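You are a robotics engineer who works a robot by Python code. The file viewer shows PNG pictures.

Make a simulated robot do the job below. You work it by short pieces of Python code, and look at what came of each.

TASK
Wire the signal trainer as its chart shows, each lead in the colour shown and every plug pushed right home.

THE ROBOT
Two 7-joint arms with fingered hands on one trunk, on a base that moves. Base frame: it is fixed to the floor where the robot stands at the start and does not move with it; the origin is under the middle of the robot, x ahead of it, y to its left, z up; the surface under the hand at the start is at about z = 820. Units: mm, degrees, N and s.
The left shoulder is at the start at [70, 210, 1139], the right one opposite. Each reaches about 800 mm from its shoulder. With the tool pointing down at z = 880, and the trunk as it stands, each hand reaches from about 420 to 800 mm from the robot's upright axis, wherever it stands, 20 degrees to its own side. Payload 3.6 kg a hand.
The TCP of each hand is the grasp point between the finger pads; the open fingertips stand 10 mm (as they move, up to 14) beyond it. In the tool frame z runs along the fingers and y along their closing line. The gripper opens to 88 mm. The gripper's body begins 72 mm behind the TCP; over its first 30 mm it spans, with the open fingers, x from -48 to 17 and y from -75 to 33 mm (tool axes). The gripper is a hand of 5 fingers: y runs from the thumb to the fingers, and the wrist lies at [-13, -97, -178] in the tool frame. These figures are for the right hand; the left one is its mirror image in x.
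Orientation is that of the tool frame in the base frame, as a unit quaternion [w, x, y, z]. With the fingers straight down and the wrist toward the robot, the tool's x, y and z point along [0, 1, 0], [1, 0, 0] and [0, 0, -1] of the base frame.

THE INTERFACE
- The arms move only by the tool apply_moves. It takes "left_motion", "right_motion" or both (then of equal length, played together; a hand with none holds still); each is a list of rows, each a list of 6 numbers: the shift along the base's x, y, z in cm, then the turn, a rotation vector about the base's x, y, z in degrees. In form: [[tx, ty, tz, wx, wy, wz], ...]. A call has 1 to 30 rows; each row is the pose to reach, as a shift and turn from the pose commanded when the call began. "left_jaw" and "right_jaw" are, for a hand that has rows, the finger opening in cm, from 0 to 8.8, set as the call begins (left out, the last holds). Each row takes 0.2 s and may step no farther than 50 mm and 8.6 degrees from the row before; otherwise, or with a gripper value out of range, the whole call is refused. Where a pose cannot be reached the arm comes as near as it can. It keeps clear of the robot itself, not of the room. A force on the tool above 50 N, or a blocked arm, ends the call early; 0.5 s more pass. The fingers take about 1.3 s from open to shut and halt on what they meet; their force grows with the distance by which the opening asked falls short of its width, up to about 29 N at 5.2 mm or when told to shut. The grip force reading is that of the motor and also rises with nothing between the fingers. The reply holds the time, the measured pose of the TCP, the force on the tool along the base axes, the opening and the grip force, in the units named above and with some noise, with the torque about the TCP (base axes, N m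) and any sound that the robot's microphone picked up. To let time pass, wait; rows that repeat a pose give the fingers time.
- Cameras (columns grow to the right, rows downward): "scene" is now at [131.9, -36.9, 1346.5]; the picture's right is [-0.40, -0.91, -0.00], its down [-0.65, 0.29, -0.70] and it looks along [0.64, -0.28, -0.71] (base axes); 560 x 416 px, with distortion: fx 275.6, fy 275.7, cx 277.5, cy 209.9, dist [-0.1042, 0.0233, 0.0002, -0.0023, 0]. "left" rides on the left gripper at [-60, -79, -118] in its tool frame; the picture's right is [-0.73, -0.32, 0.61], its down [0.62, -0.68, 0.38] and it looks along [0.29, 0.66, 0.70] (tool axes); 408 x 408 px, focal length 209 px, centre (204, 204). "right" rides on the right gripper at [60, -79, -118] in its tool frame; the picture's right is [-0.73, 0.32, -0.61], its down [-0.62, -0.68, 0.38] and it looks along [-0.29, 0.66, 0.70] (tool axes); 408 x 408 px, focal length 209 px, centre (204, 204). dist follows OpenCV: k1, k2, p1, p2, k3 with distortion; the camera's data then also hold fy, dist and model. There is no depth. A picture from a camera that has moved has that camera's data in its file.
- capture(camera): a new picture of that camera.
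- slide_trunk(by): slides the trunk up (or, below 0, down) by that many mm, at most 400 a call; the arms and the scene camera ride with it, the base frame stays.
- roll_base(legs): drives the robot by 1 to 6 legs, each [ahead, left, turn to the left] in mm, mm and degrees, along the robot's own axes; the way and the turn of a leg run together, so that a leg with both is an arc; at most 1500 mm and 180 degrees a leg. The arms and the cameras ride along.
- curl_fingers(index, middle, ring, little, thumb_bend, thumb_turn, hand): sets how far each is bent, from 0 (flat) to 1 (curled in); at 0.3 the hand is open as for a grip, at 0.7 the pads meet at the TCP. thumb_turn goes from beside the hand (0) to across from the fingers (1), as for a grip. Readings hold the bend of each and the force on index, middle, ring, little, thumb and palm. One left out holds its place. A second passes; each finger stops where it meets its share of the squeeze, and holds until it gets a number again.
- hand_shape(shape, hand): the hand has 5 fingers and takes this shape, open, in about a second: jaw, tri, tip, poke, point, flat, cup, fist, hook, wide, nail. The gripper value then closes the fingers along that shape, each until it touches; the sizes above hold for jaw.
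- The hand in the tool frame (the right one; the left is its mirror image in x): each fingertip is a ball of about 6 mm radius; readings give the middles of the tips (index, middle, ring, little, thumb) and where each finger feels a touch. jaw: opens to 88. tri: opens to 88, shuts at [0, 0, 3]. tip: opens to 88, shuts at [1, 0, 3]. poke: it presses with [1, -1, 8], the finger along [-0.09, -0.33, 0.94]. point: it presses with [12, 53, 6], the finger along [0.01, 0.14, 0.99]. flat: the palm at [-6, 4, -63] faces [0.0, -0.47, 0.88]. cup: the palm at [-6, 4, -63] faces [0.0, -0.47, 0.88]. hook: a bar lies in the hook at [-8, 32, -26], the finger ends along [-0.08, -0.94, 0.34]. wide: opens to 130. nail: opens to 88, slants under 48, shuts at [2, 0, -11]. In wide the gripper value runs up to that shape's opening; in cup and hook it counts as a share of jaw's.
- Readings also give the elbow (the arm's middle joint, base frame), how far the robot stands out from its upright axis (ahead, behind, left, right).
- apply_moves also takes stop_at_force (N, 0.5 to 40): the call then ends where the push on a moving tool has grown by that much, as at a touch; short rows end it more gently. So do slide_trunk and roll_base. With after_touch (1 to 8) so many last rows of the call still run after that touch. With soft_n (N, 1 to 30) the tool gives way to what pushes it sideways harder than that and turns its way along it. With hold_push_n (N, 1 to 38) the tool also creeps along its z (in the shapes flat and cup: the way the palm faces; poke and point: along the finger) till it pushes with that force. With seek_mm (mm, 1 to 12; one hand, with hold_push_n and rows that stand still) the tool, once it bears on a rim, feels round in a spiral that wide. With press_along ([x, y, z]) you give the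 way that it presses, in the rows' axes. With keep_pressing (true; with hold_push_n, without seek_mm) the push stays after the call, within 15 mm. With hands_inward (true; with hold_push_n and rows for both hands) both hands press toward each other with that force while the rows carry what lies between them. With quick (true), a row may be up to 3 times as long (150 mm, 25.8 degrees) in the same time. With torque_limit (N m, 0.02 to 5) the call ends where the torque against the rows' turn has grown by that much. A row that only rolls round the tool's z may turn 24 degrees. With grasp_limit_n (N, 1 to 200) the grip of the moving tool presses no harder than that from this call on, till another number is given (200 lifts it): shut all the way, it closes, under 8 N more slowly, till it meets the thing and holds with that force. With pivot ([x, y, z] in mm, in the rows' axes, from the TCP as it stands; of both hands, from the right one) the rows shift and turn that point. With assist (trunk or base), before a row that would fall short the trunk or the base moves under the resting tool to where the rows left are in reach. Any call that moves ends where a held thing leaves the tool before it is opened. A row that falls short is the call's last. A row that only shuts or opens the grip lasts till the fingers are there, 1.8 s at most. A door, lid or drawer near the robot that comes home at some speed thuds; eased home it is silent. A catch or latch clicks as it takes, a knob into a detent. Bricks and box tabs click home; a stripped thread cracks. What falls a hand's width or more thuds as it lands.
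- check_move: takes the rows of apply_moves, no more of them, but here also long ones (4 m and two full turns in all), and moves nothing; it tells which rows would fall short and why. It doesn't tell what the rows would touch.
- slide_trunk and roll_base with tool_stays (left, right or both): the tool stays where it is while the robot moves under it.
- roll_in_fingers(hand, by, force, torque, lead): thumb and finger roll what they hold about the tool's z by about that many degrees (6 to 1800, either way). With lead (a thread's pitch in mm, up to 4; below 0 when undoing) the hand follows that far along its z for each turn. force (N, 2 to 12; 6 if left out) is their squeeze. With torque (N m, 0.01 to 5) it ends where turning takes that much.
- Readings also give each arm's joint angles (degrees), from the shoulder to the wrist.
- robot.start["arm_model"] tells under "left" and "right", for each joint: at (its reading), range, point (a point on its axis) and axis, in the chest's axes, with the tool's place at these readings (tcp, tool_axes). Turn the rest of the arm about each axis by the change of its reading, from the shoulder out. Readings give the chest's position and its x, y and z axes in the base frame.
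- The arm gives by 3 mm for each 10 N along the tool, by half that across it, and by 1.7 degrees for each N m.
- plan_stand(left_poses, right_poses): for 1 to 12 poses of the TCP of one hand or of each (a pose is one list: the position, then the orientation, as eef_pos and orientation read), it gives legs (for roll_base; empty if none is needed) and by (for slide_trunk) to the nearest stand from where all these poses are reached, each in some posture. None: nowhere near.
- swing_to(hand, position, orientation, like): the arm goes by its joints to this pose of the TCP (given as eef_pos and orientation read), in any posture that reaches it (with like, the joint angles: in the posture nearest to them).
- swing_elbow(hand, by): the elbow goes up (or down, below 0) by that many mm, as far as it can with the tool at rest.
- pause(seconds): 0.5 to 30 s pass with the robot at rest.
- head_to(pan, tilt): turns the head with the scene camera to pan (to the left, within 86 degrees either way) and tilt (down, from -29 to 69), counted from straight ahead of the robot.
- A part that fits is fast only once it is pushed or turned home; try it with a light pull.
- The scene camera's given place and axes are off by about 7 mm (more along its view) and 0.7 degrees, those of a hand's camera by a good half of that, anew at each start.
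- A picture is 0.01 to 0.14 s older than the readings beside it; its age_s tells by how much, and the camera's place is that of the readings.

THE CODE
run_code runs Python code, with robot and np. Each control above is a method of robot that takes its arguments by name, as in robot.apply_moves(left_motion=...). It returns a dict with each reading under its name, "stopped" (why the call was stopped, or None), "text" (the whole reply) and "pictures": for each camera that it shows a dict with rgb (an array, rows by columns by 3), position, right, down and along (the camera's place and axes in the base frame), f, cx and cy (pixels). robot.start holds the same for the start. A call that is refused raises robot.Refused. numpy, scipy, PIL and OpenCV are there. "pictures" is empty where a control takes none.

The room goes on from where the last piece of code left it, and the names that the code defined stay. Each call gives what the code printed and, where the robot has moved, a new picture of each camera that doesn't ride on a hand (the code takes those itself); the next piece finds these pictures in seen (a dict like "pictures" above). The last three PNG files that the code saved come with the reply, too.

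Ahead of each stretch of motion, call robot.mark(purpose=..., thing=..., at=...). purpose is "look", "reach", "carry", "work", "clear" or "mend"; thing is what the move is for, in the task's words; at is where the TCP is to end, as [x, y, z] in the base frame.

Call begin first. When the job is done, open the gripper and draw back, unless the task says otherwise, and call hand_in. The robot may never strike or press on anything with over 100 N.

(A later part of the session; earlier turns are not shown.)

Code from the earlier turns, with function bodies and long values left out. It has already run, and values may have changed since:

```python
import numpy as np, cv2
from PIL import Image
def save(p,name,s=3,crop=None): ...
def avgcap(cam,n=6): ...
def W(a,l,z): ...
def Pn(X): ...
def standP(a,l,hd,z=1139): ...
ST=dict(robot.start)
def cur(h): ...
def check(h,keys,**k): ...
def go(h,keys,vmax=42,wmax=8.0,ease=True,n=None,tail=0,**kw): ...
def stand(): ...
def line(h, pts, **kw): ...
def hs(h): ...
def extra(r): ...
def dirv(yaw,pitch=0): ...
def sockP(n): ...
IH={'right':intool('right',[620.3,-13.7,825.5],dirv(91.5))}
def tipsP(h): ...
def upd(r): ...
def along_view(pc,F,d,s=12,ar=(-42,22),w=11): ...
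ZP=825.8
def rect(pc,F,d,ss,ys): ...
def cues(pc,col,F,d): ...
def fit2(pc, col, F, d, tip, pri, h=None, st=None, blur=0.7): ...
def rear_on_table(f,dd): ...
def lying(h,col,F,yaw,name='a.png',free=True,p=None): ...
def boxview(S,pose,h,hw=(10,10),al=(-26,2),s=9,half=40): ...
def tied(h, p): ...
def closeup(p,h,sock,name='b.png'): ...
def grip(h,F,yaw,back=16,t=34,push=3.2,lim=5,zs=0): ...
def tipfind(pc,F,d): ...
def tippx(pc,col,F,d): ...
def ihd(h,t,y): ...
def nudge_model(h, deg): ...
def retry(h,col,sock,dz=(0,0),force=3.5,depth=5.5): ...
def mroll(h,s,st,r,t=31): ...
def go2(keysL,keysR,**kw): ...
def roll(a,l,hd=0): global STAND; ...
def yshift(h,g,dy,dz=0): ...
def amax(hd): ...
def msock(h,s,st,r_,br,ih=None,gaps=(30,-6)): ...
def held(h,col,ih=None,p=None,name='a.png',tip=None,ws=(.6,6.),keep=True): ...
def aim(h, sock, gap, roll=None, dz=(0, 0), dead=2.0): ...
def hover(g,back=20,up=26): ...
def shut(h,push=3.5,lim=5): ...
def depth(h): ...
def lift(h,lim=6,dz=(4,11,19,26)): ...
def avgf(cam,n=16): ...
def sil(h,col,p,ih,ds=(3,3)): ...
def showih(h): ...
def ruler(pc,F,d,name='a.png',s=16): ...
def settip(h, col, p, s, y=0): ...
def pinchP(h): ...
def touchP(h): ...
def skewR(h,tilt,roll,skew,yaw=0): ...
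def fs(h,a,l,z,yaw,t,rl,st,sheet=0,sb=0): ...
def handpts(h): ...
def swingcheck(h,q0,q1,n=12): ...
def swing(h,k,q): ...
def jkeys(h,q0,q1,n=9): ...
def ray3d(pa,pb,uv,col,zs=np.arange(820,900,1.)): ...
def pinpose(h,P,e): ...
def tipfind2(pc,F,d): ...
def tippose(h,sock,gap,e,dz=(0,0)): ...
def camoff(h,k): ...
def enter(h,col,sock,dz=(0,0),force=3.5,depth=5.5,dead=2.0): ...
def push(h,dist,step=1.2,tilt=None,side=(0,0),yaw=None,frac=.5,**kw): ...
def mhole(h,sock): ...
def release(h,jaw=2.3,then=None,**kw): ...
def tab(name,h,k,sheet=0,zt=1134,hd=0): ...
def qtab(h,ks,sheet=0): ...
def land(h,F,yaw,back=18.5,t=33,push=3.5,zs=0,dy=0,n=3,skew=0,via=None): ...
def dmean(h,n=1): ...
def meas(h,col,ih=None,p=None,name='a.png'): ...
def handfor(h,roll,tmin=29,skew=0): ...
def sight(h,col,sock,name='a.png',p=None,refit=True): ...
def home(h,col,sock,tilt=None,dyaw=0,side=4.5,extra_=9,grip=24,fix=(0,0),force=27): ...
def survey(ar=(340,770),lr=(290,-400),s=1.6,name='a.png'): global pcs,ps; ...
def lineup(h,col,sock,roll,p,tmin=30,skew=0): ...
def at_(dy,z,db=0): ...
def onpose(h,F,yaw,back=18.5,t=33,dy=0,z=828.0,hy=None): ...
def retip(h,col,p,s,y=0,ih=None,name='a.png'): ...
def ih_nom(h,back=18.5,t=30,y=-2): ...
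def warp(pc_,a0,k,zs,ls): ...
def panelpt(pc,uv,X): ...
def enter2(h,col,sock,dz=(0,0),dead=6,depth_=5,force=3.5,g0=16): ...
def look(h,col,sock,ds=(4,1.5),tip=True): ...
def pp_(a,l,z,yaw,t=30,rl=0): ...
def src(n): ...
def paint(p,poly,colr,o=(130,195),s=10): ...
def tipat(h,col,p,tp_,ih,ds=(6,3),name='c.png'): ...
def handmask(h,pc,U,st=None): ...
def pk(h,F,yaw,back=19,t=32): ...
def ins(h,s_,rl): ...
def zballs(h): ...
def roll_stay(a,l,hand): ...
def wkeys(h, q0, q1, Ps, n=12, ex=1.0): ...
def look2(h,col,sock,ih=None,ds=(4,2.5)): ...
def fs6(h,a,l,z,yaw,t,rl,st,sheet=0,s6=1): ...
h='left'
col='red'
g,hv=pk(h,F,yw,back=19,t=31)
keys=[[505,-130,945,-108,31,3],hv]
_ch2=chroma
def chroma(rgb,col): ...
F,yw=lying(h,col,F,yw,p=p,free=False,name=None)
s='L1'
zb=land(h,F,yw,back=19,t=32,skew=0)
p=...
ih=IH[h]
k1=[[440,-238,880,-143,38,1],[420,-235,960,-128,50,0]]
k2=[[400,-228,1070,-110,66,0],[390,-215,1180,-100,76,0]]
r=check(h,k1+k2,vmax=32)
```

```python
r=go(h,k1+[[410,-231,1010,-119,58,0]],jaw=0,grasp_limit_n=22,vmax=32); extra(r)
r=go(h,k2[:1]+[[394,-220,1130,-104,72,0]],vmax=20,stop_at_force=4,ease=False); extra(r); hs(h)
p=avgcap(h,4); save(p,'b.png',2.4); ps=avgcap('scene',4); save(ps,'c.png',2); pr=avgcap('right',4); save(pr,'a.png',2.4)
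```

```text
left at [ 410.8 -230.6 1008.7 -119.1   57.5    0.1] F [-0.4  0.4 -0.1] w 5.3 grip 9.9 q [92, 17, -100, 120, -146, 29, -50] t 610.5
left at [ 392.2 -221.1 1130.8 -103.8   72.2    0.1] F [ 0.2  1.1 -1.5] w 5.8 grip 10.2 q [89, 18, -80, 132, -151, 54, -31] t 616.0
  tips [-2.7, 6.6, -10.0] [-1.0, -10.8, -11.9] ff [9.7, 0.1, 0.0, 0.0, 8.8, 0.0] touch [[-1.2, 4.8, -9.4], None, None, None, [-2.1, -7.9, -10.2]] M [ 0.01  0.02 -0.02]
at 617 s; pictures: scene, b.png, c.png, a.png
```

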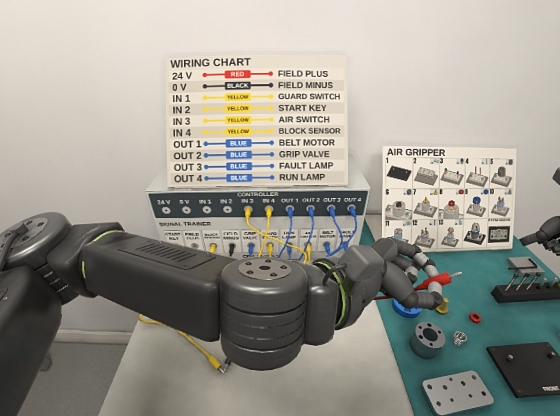

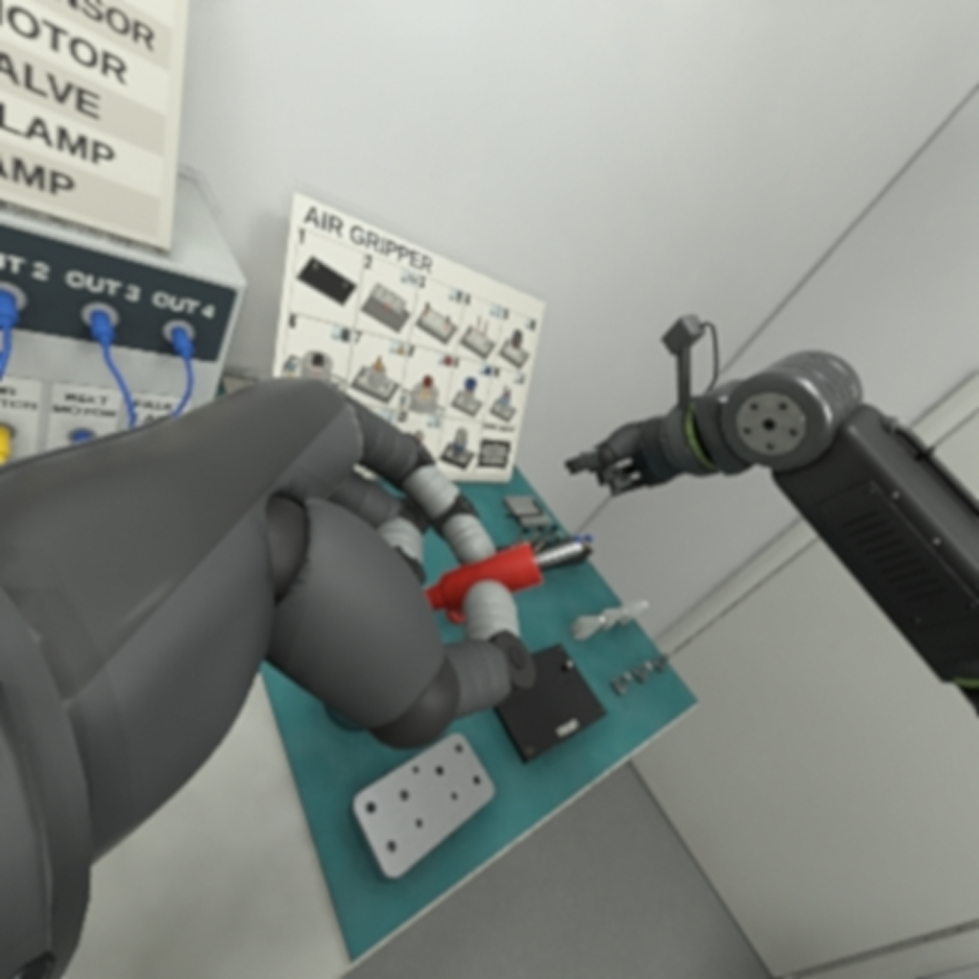

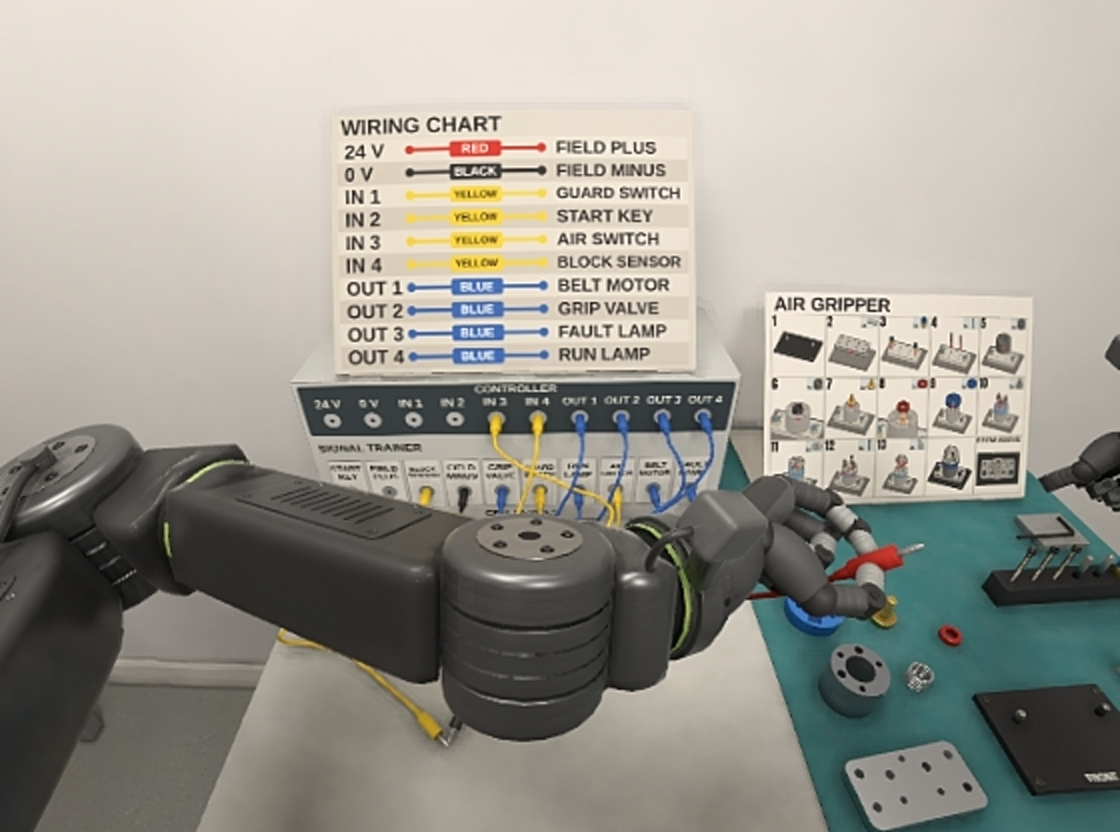

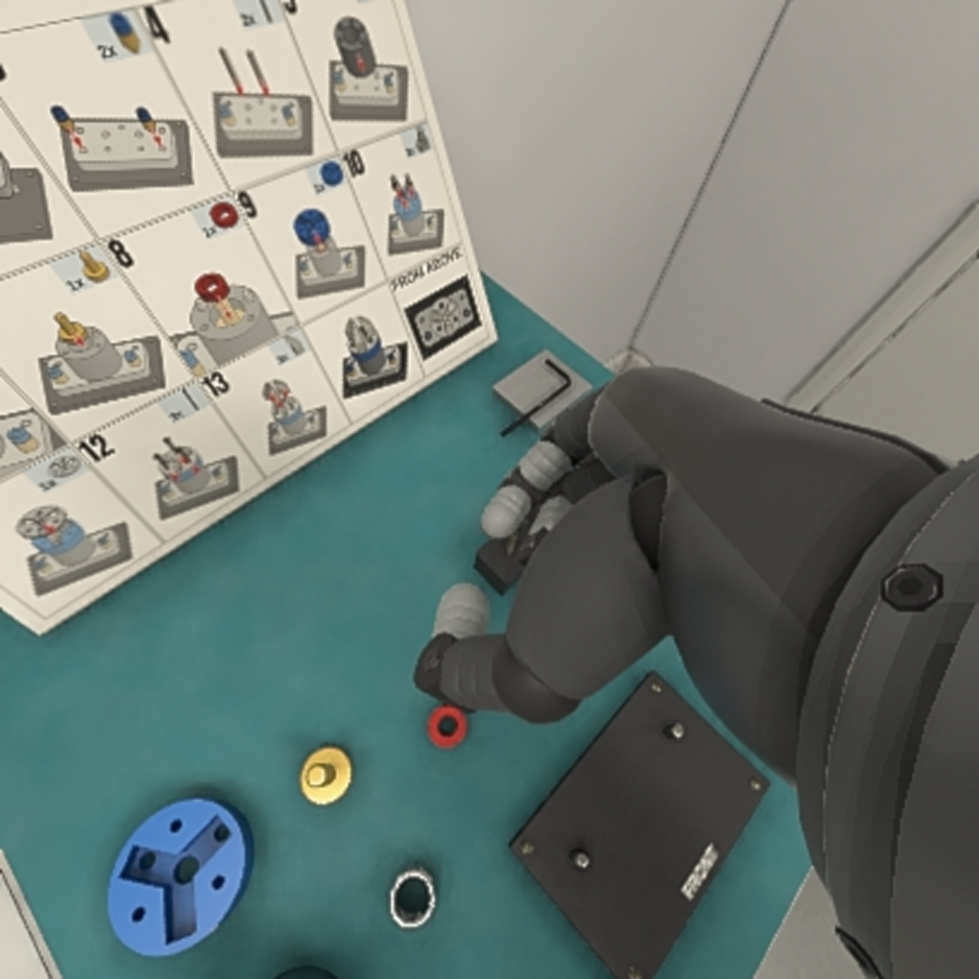

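```python
def meanF(h):
    r=upd(robot.pause(seconds=.6)); f=Pn(ST[h+'_contact_force']); print('mean F',f.round(2)); return f
k3=[[385,-212,1215,-99,78,0]]
r=check(h,k3)
if 'every row' in r['text']:
    r=go(h,k3,vmax=20,stop_at_force=3.5,ease=False,tail=2); extra(r); hs(h)
    ps=avgcap('scene',4); save(ps,'c.png',2); p=avgcap(h,4); save(p,'b.png',2.4)
```

```text
4 rows: every row is in reach
left fingertips at the last pose, as now bent (base frame): [[326.0, -303.0, 1221.0], [335.0, -261.0, 1218.0], [338.0, -253.0, 1207.0], [339.0, -247.0, 1198.0], [310.0, -293.0, 1220.0]]
left at [ 386.3 -212.5 1216.   -99.1   77.8   -0.2] F [-0.2  0.3 -0.5] w 5.3 grip 10.1 q [95, 17, -71, 134, -145, 62, -26] t 621.4
  tips [-2.7, 6.6, -10.0] [-2.9, -10.7, -11.9] ff [9.0, 0.0, 0.0, 0.0, 8.2, 0.0] touch [[-2.2, 3.0, -8.4], None, None, None, [-2.2, -6.9, -10.7]] M [-0.    0.01 -0.01]
at 622 s; pictures: scene, c.png, b.png
```

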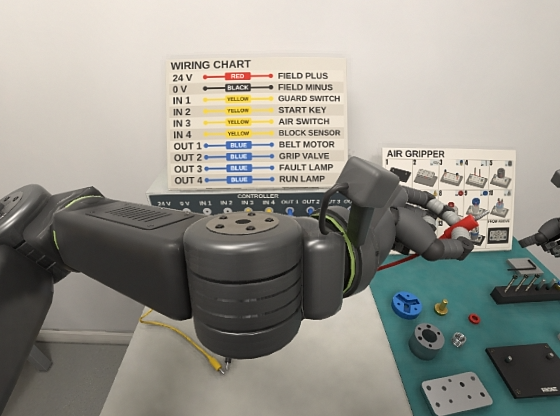

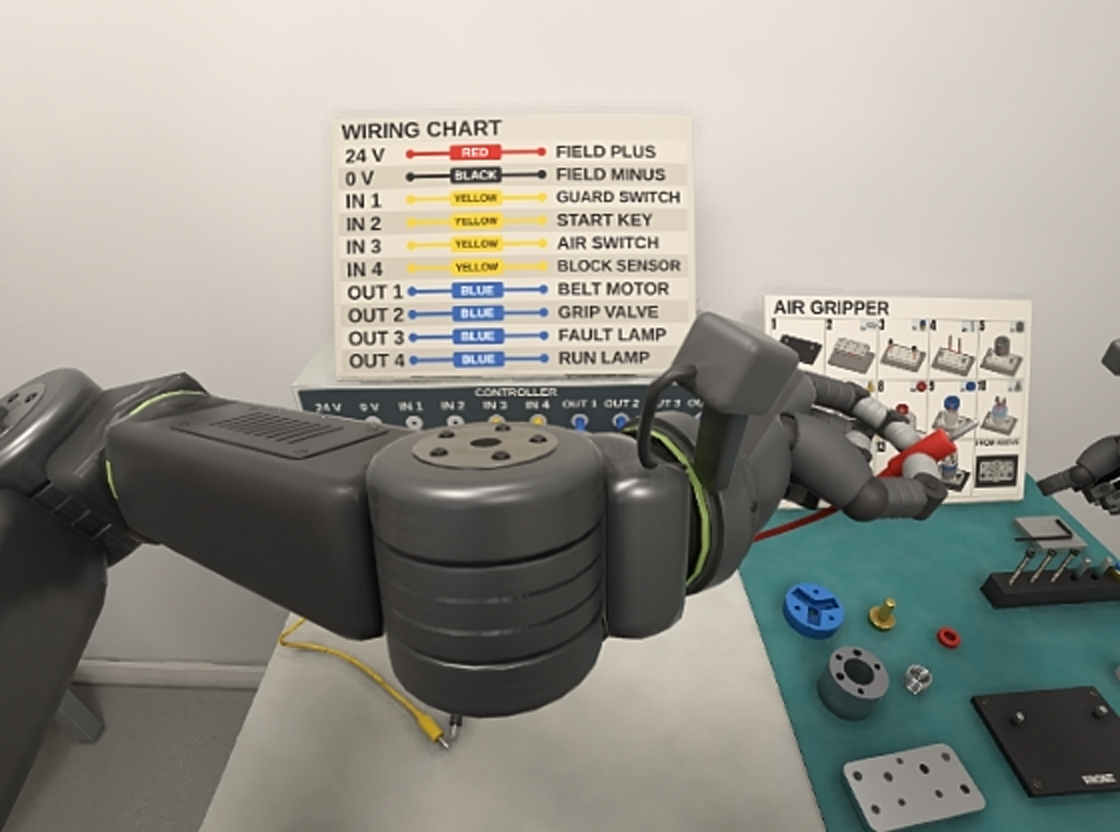

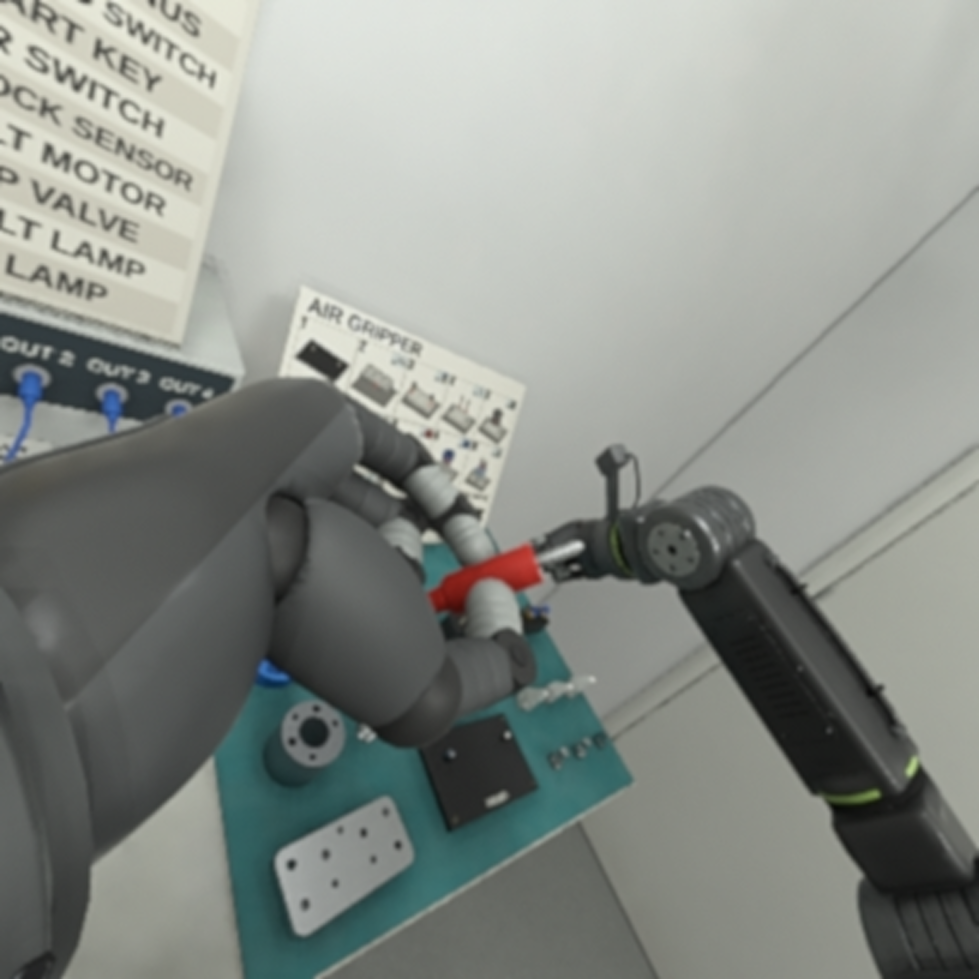

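```python
st=standP(64,50,0,1137)
ks=[[440,-30,1210,-80,68,3],[500,80,1170,-58,55,8],[580,160,1020,-25,40,12],[640,172,900,-3,32,14]]
for k in ks: print(k,[ (round(m),q.round().tolist()) for m,q in (fs6(h,*k,st,0,1),)])
r=roll(64,50)
r=check(h,ks[:1],vmax=30)
ps=avgcap('scene',4); save(ps,'c.png',2)
```

```text
[440, -30, 1210, -80, 68, 3] [(6, [104.0, 31.0, -70.0, 138.0, -128.0, 74.0, -27.0])]
[500, 80, 1170, -58, 55, 8] [(7, [126.0, 45.0, -94.0, 137.0, -113.0, 72.0, -23.0])]
[580, 160, 1020, -25, 40, 12] [(14, [134.0, 27.0, -133.0, 125.0, -113.0, 67.0, 2.0])]
[640, 172, 900, -3, 32, 14] [(11, [113.0, 16.0, -134.0, 99.0, -106.0, 70.0, 7.0])]
base [  64.1   49.  1140.4] -0.5
left at [ 386.1 -131.8 1216.1  -99.1   77.9   -0.3] F [ 0.6  0.3 -0.6] w 5.3 grip 9.9 q [95, 17, -71, 134, -145, 62, -26] t 624.1
right at [ 561.7 -434.4 1036.3   25.1   30.    12.3] F [-0.7 -0.1  0. ] w 21.3 grip 0.0 q [136, 89, -125, 105, 71, -71, 95] t 624.1
6 rows: every row is in reach
left fingertips at the last pose, as now bent (base frame): [[424.0, -139.0, 1216.0], [419.0, -97.0, 1221.0], [418.0, -88.0, 1211.0], [418.0, -80.0, 1203.0], [406.0, -136.0, 1218.0]]
at 624 s; pictures: scene, c.png
```

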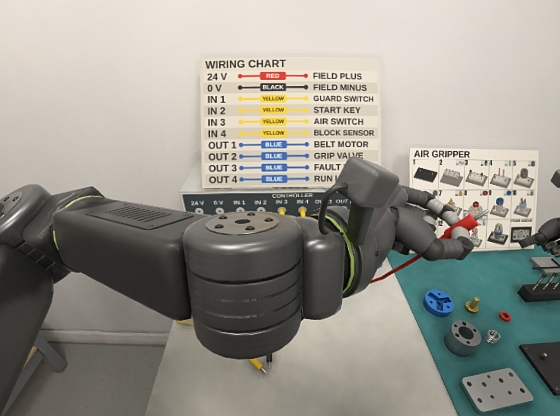

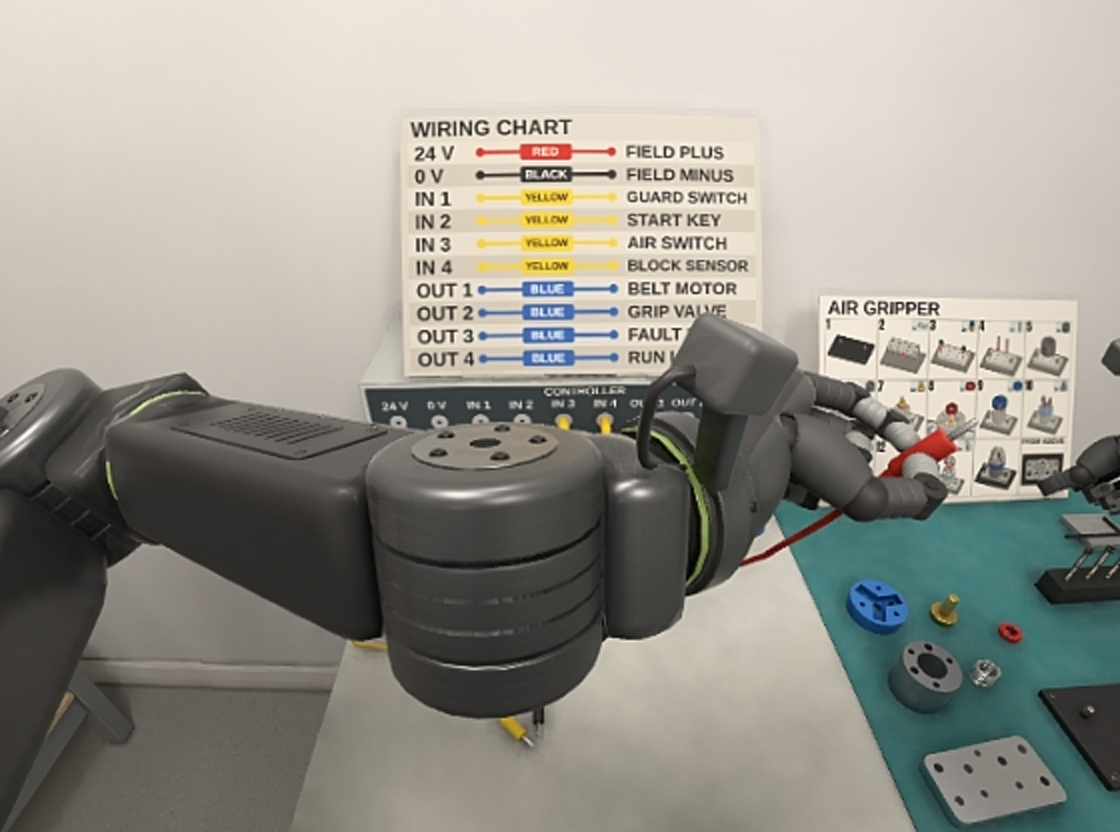

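```python
ks=[[440,-20,1225,-85,66,2],[470,90,1225,-75,55,5]]
for k in ks: print(k,[ (round(m),q.round().tolist()) for m,q in (fs6(h,*k,stand(),0,1),)])
r=check(h,ks,vmax=30)
if 'every row' in r['text']:
    r=go(h,ks,vmax=30,tail=2); extra(r); hs(h)
    ps=avgcap('scene',4); save(ps,'c.png',2); p=avgcap(h,4); save(p,'b.png',2.4)
```

```text
[440, -20, 1225, -85, 66, 2] [(7, [99.0, 34.0, -62.0, 137.0, -122.0, 72.0, -39.0])]
[470, 90, 1225, -75, 55, 5] [(9, [113.0, 54.0, -70.0, 135.0, -100.0, 70.0, -52.0])]
10 rows: every row is in reach
left fingertips at the last pose, as now bent (base frame): [[484.0, -33.0, 1232.0], [477.0, 6.0, 1247.0], [476.0, 18.0, 1239.0], [474.0, 27.0, 1234.0], [467.0, -31.0, 1235.0]]
left at [ 470.2   90.3 1224.9  -74.9   54.9    5.1] F [ 0.4 -1.  -0.3] w 4.7 grip 9.7 q [115, 54, -72, 135, -100, 69, -52] t 626.7
  tips [-2.7, 6.6, -10.0] [-1.9, -11.1, -10.8] ff [9.4, 0.0, 0.0, 0.0, 8.8, 0.0] touch [[-0.9, 3.0, -7.8], None, None, None, [-1.1, -6.7, -9.8]] M [ 0.03 -0.    0.  ]
at 627 s; pictures: scene, c.png, b.png
```

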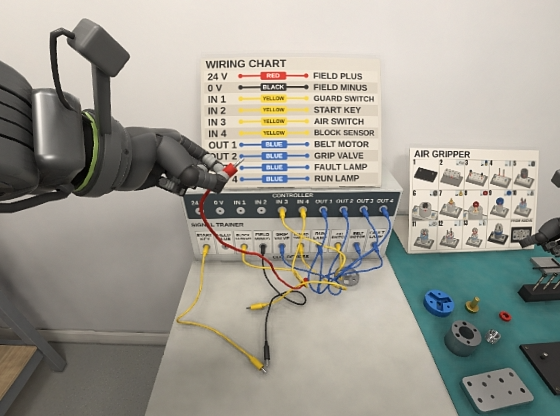

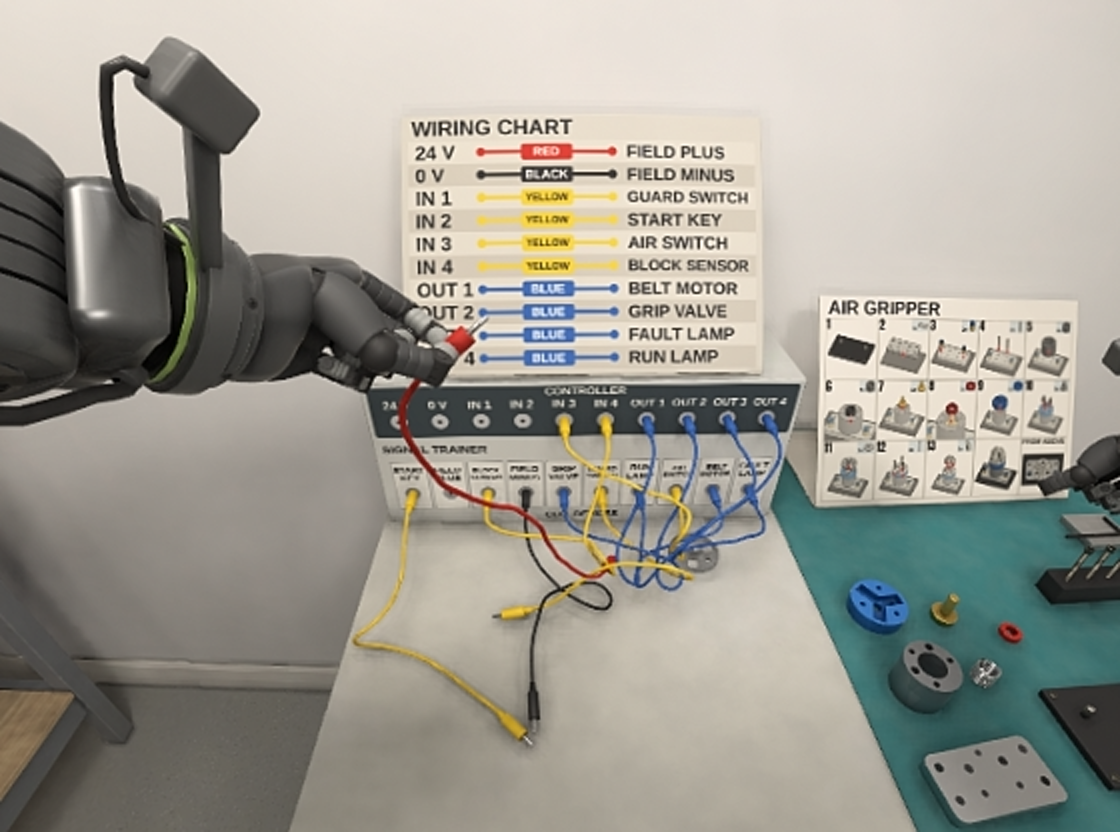

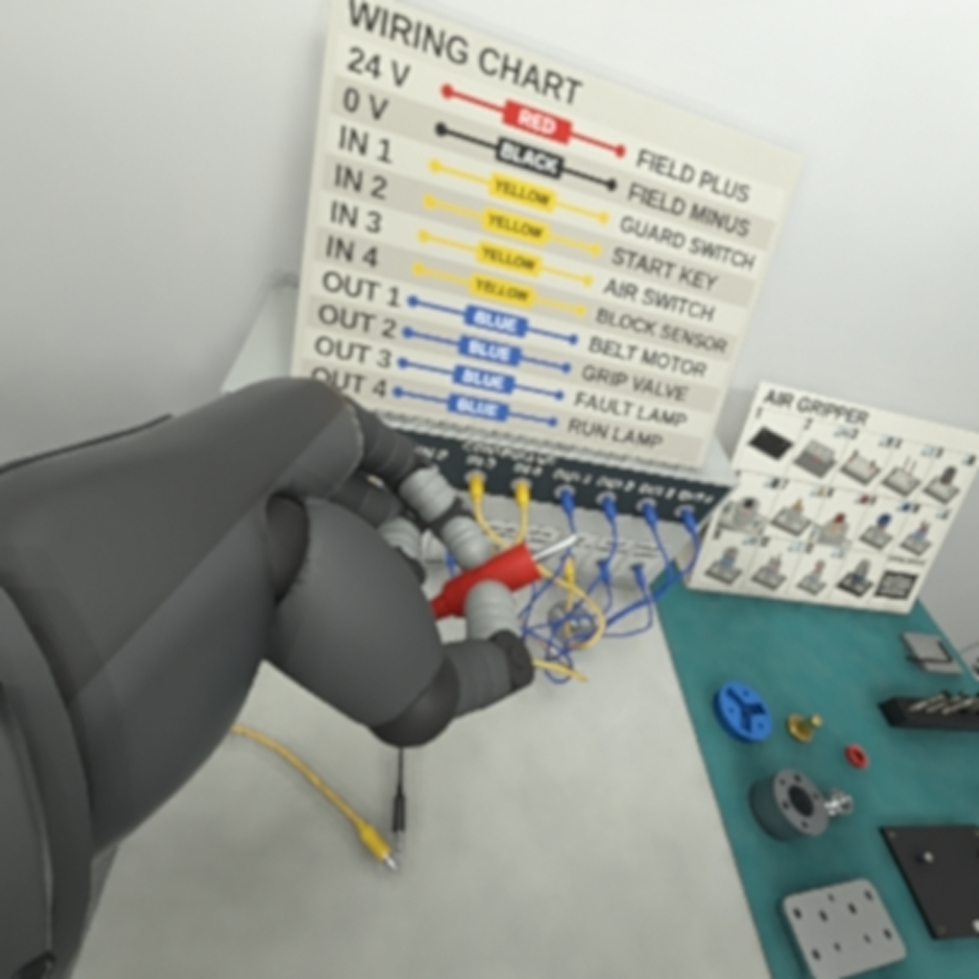

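```python
ps=avgcap('scene',20)
Image.fromarray(cv2.resize(ps['rgb'][235:320,240:360],None,fx=9,fy=9,interpolation=cv2.INTER_CUBIC)).save('a.png')
p=meas(h,col,ih=ih,name='b.png'); print(depth(h))
```

```text
tip reads 19.3; in tool [-19.6  -1.1   0.6] tilt 26.8 yaw 2.3 back 20.5 axis-pinch [0.9 0.3 1.8] th 7.9
2.0
at 627 s; pictures: a.png, b.png
```

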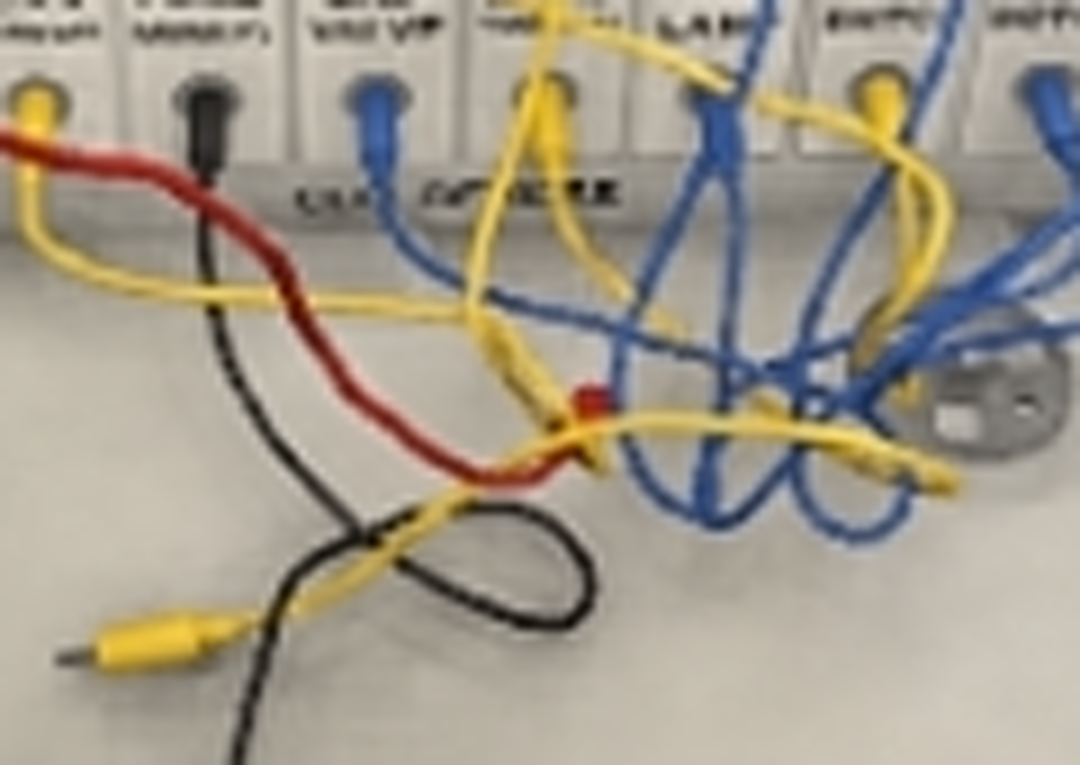

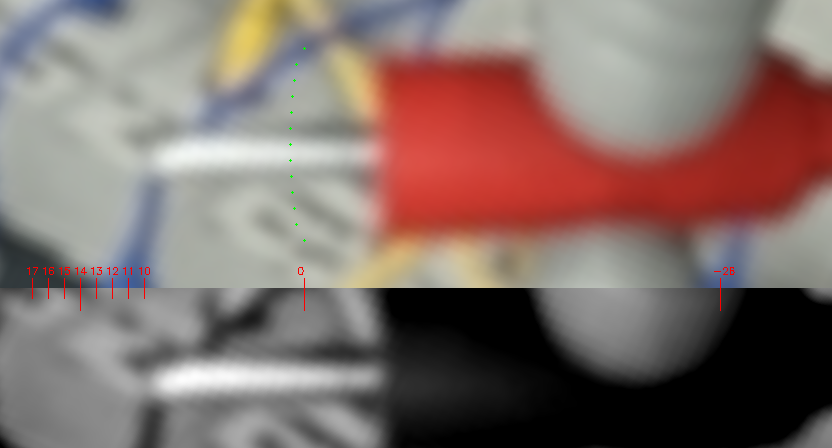

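```python
IH['left']=ih; pc,F_,d_=sil('left','red',p,ih_nom('left',15.4,22,-1),ds=(4,6)); showih('left'); ruler(pc,F_,d_,'b.png')
h='right'
keys=[[520,-260,1010,50,30,8],[500,-140,975,62,30,5]]
for k in keys: print(k,[ (round(m),q.round().tolist()) for m,q in (fs6(h,*k,stand(),1,-1),fs6(h,*k,stand(),0,1))])
r=check(h,keys)
```

```text
in tool [-16.3  -1.8  -2.6] tilt 20.2 yaw 0.4 back 15.8 axis-pinch [0.8 0.3 2.3] th -0.5
[520, -260, 1010, 50, 30, 8] [(12, [130.0, 88.0, -125.0, 132.0, 65.0, -65.0, 101.0]), (12, [130.0, 88.0, -125.0, 132.0, -115.0, 65.0, -79.0])]
[500, -140, 975, 62, 30, 5] [(2, [134.0, 65.0, -141.0, 142.0, 49.0, -55.0, 128.0]), (2, [134.0, 65.0, -141.0, 142.0, -131.0, 55.0, -52.0])]
9 rows: every row is in reach
right fingertips at the last pose, as now bent (base frame): [[455.0, -285.0, 983.0], [426.0, -289.0, 1006.0], [413.0, -298.0, 1004.0], [405.0, -305.0, 1005.0], [430.0, -262.0, 987.0]]
at 627 s; pictures: scene, b.png
```

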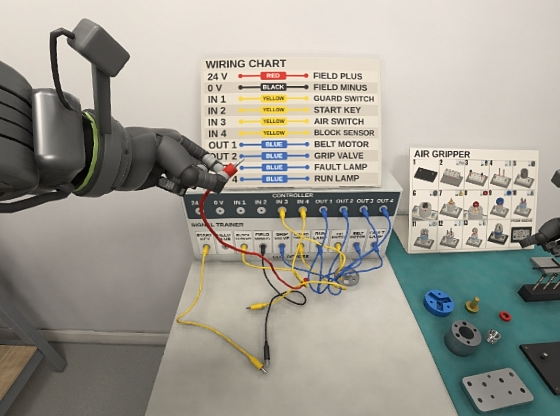

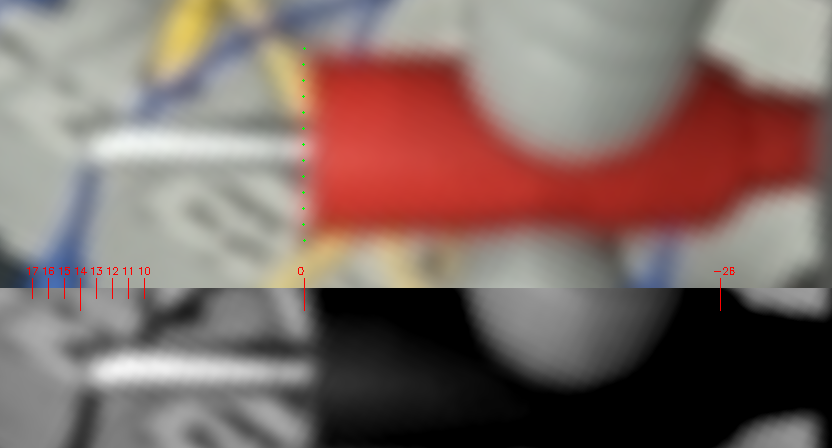

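```python
h='left'
keys=[[540,135,1080,-52,46,6],[600,158,920,-22,32,3],[622,160,850,-15,24,0]]
for k in keys: print(k,[ (round(m),q.round().tolist()) for m,q in (fs6(h,*k,stand(),0,1),)])
r=check(h,keys+[[624,160,818,-15,24,0],[624,160,816,-15,32,0]],vmax=36)
if 'every row' in r['text']:
    robot.mark(purpose='mend',thing='red plug, tipped in the pinch',at=list(W(624,160,818)))
    r=go(h,keys,vmax=36); hs(h); extra(r); print(depth(h))
    p=avgcap(h,5); pc,F_,d_=sil(h,col,p,IH[h],ds=(4,6)); showih(h); ruler(pc,F_,d_,'a.png'); save(p,'b.png',2.4); ps=avgcap('scene',8); save(ps,'c.png',2)
```

```text
[540, 135, 1080, -52, 46, 6] [(7, [117.0, 50.0, -104.0, 137.0, -125.0, 74.0, -28.0])]
[600, 158, 920, -22, 32, 3] [(8, [119.0, 16.0, -137.0, 114.0, -118.0, 73.0, 4.0])]
[622, 160, 850, -15, 24, 0] [(7, [107.0, 8.0, -138.0, 97.0, -110.0, 74.0, -2.0])]
15 rows: every row is in reach
left fingertips at the last pose, as now bent (base frame): [[645.0, -6.0, 826.0], [614.0, 2.0, 854.0], [601.0, 8.0, 851.0], [592.0, 13.0, 849.0], [634.0, -21.0, 826.0]]
left at [619.8 160.4 849.3 -14.9  23.8   0.1] F [ 1.1 -0.5  0.1] w 4.1 grip 9.9 q [106, 10, -136, 98, -112, 77, -2] t 630.2
  tips [-6.1, 7.9, -9.9] [-1.9, -11.1, -10.8] ff [10.2, 0.0, 0.0, 0.0, 9.7, 0.0] touch [[-6.0, 5.2, -7.4], None, None, None, [-5.0, -8.6, -7.7]] M [-0.02 -0.03  0.01]
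1.6
in tool [-15.9  -2.1  -0. ] tilt 24.8 yaw -3.0 back 15.1 axis-pinch [1.8 0.3 4. ] th 2.0
at 631 s; pictures: scene, a.png, b.png, c.png
```

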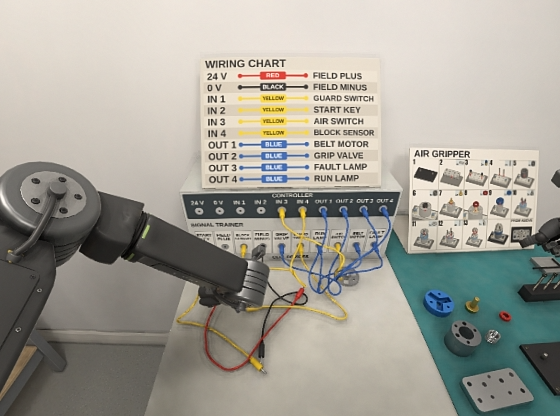

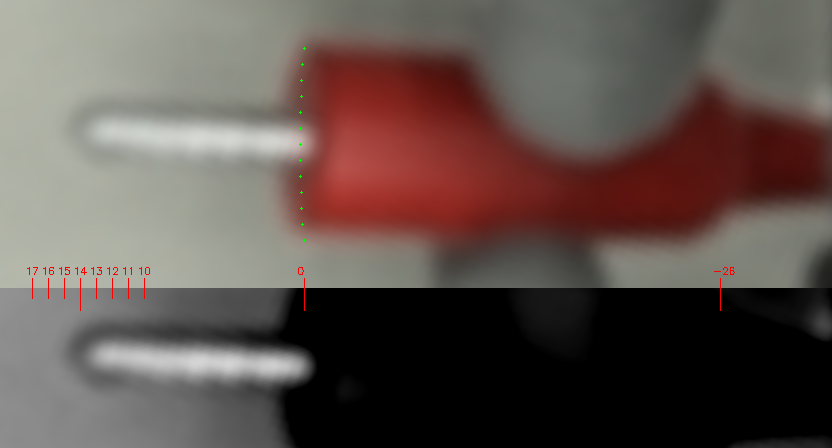

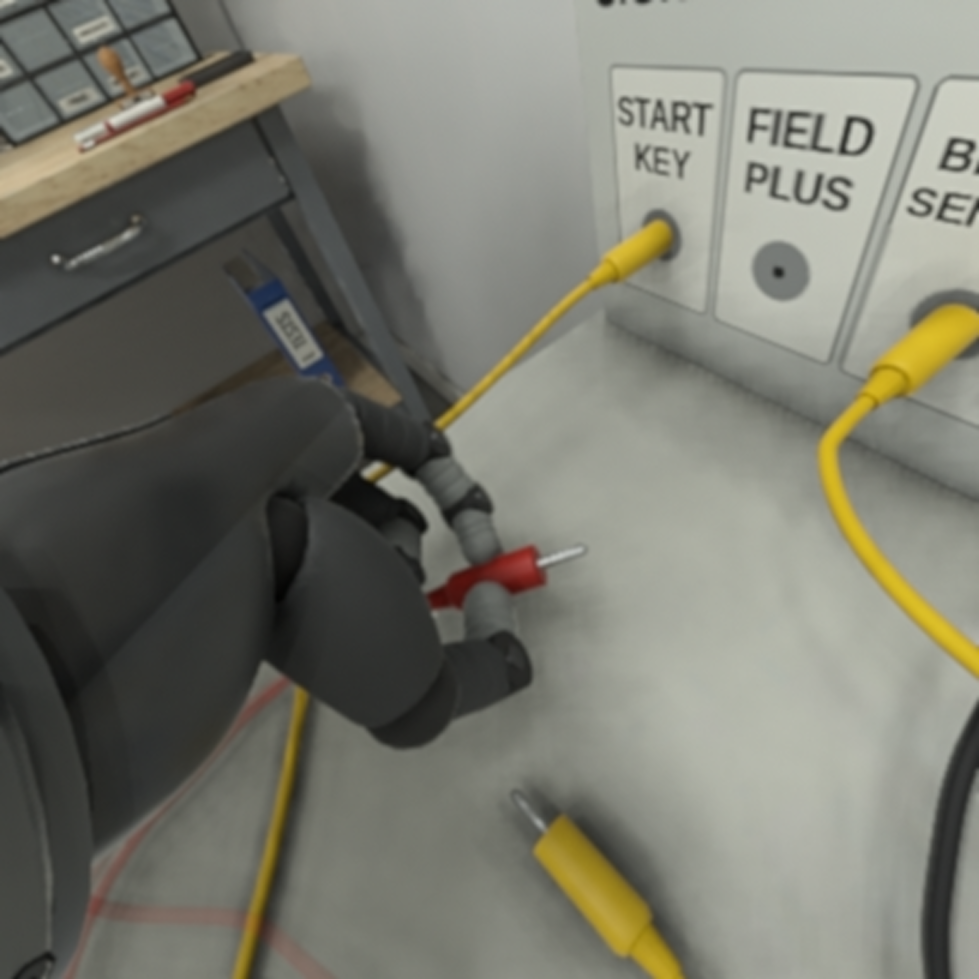

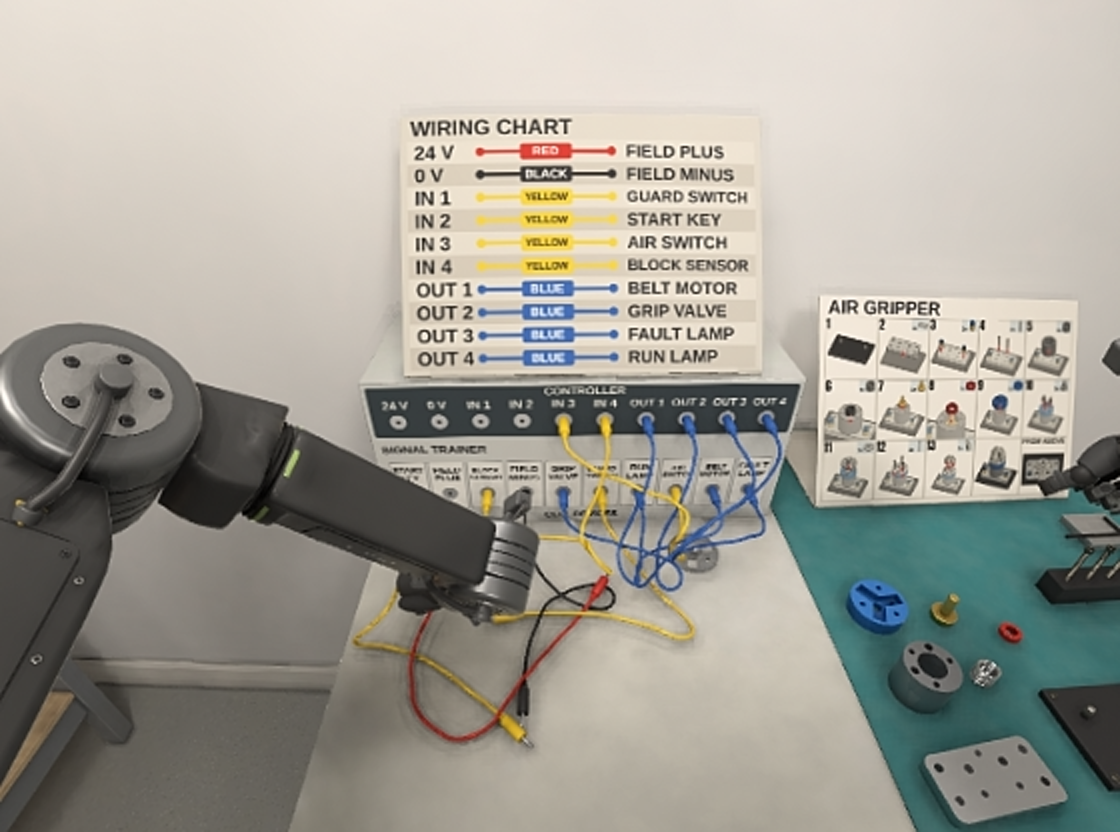

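```python
c=cur(h); P0=pinchP(h)
k=pinpose(h,[P0[0]+2,P0[1],831.0],[-15,27,0])
r=go(h,[k],vmax=8); hs(h)
k=pinpose(h,[P0[0]+2,P0[1],828.5],[-15,30,0])
r=line(h,[k,k,k],jaw=1.7); hs(h); tipsP(h)
p=avgcap(h,5); save(p,'b.png',2.4); F,yw=lying(h,col,P0[:2]+[17,-4],-17,p=p,free=True)
v=pinchP(h)[:2]-F[:2]; print('back',-(v@dirv(yw)[:2]),'lat',v@dirv(yw-90)[:2])
```

```text
left at [623.8 160.5 822.9 -15.   27.4  -0.3] F [-0.2 -0.6  1.1] w 3.5 grip 10.6 q [102, 9, -138, 96, -118, 76, 3] t 632.1
  tips [-4.9, 6.4, -9.3] [-2.9, -11.5, -11.0] ff [8.2, 0.0, 0.0, 0.0, 8.1, 0.0] touch [[-2.4, 2.9, -5.6], None, None, None, [-1.2, -6.2, -5.7]] M [-0.03  0.02  0.04]
left at [621.8 160.3 815.4 -15.1  29.7   0.2] F [0.2 0.3 1.3] w 19.7 grip 2.1 q [101, 9, -138, 97, -121, 76, 7] t 633.4
  tips [-3.3, 15.3, -10.2] [-2.5, -17.8, -11.0] ff [0.5, 0.0, 0.0, 0.0, 0.5, 0.0] touch [[1.1, 10.6, -5.1], None, None, None, [1.6, -18.2, -4.9]] M [-0.04 -0.   -0.01]
  ballsP [array([623.7, 175.6, 825.9]), array([614. , 144. , 826.2])] touchP [array([621.2, 171.4, 819.3]), array([613.4, 143.7, 818.9])]
flat fit [637.6 153.2 825.8] [-23.8  -0. ] 0.071 -0.13
free fit [637.7 153.3 825.6] [-23.6  -0.5]
back 19.82486374474758 lat 1.505862534131976
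at 633 s; pictures: scene, b.png, a.png
```

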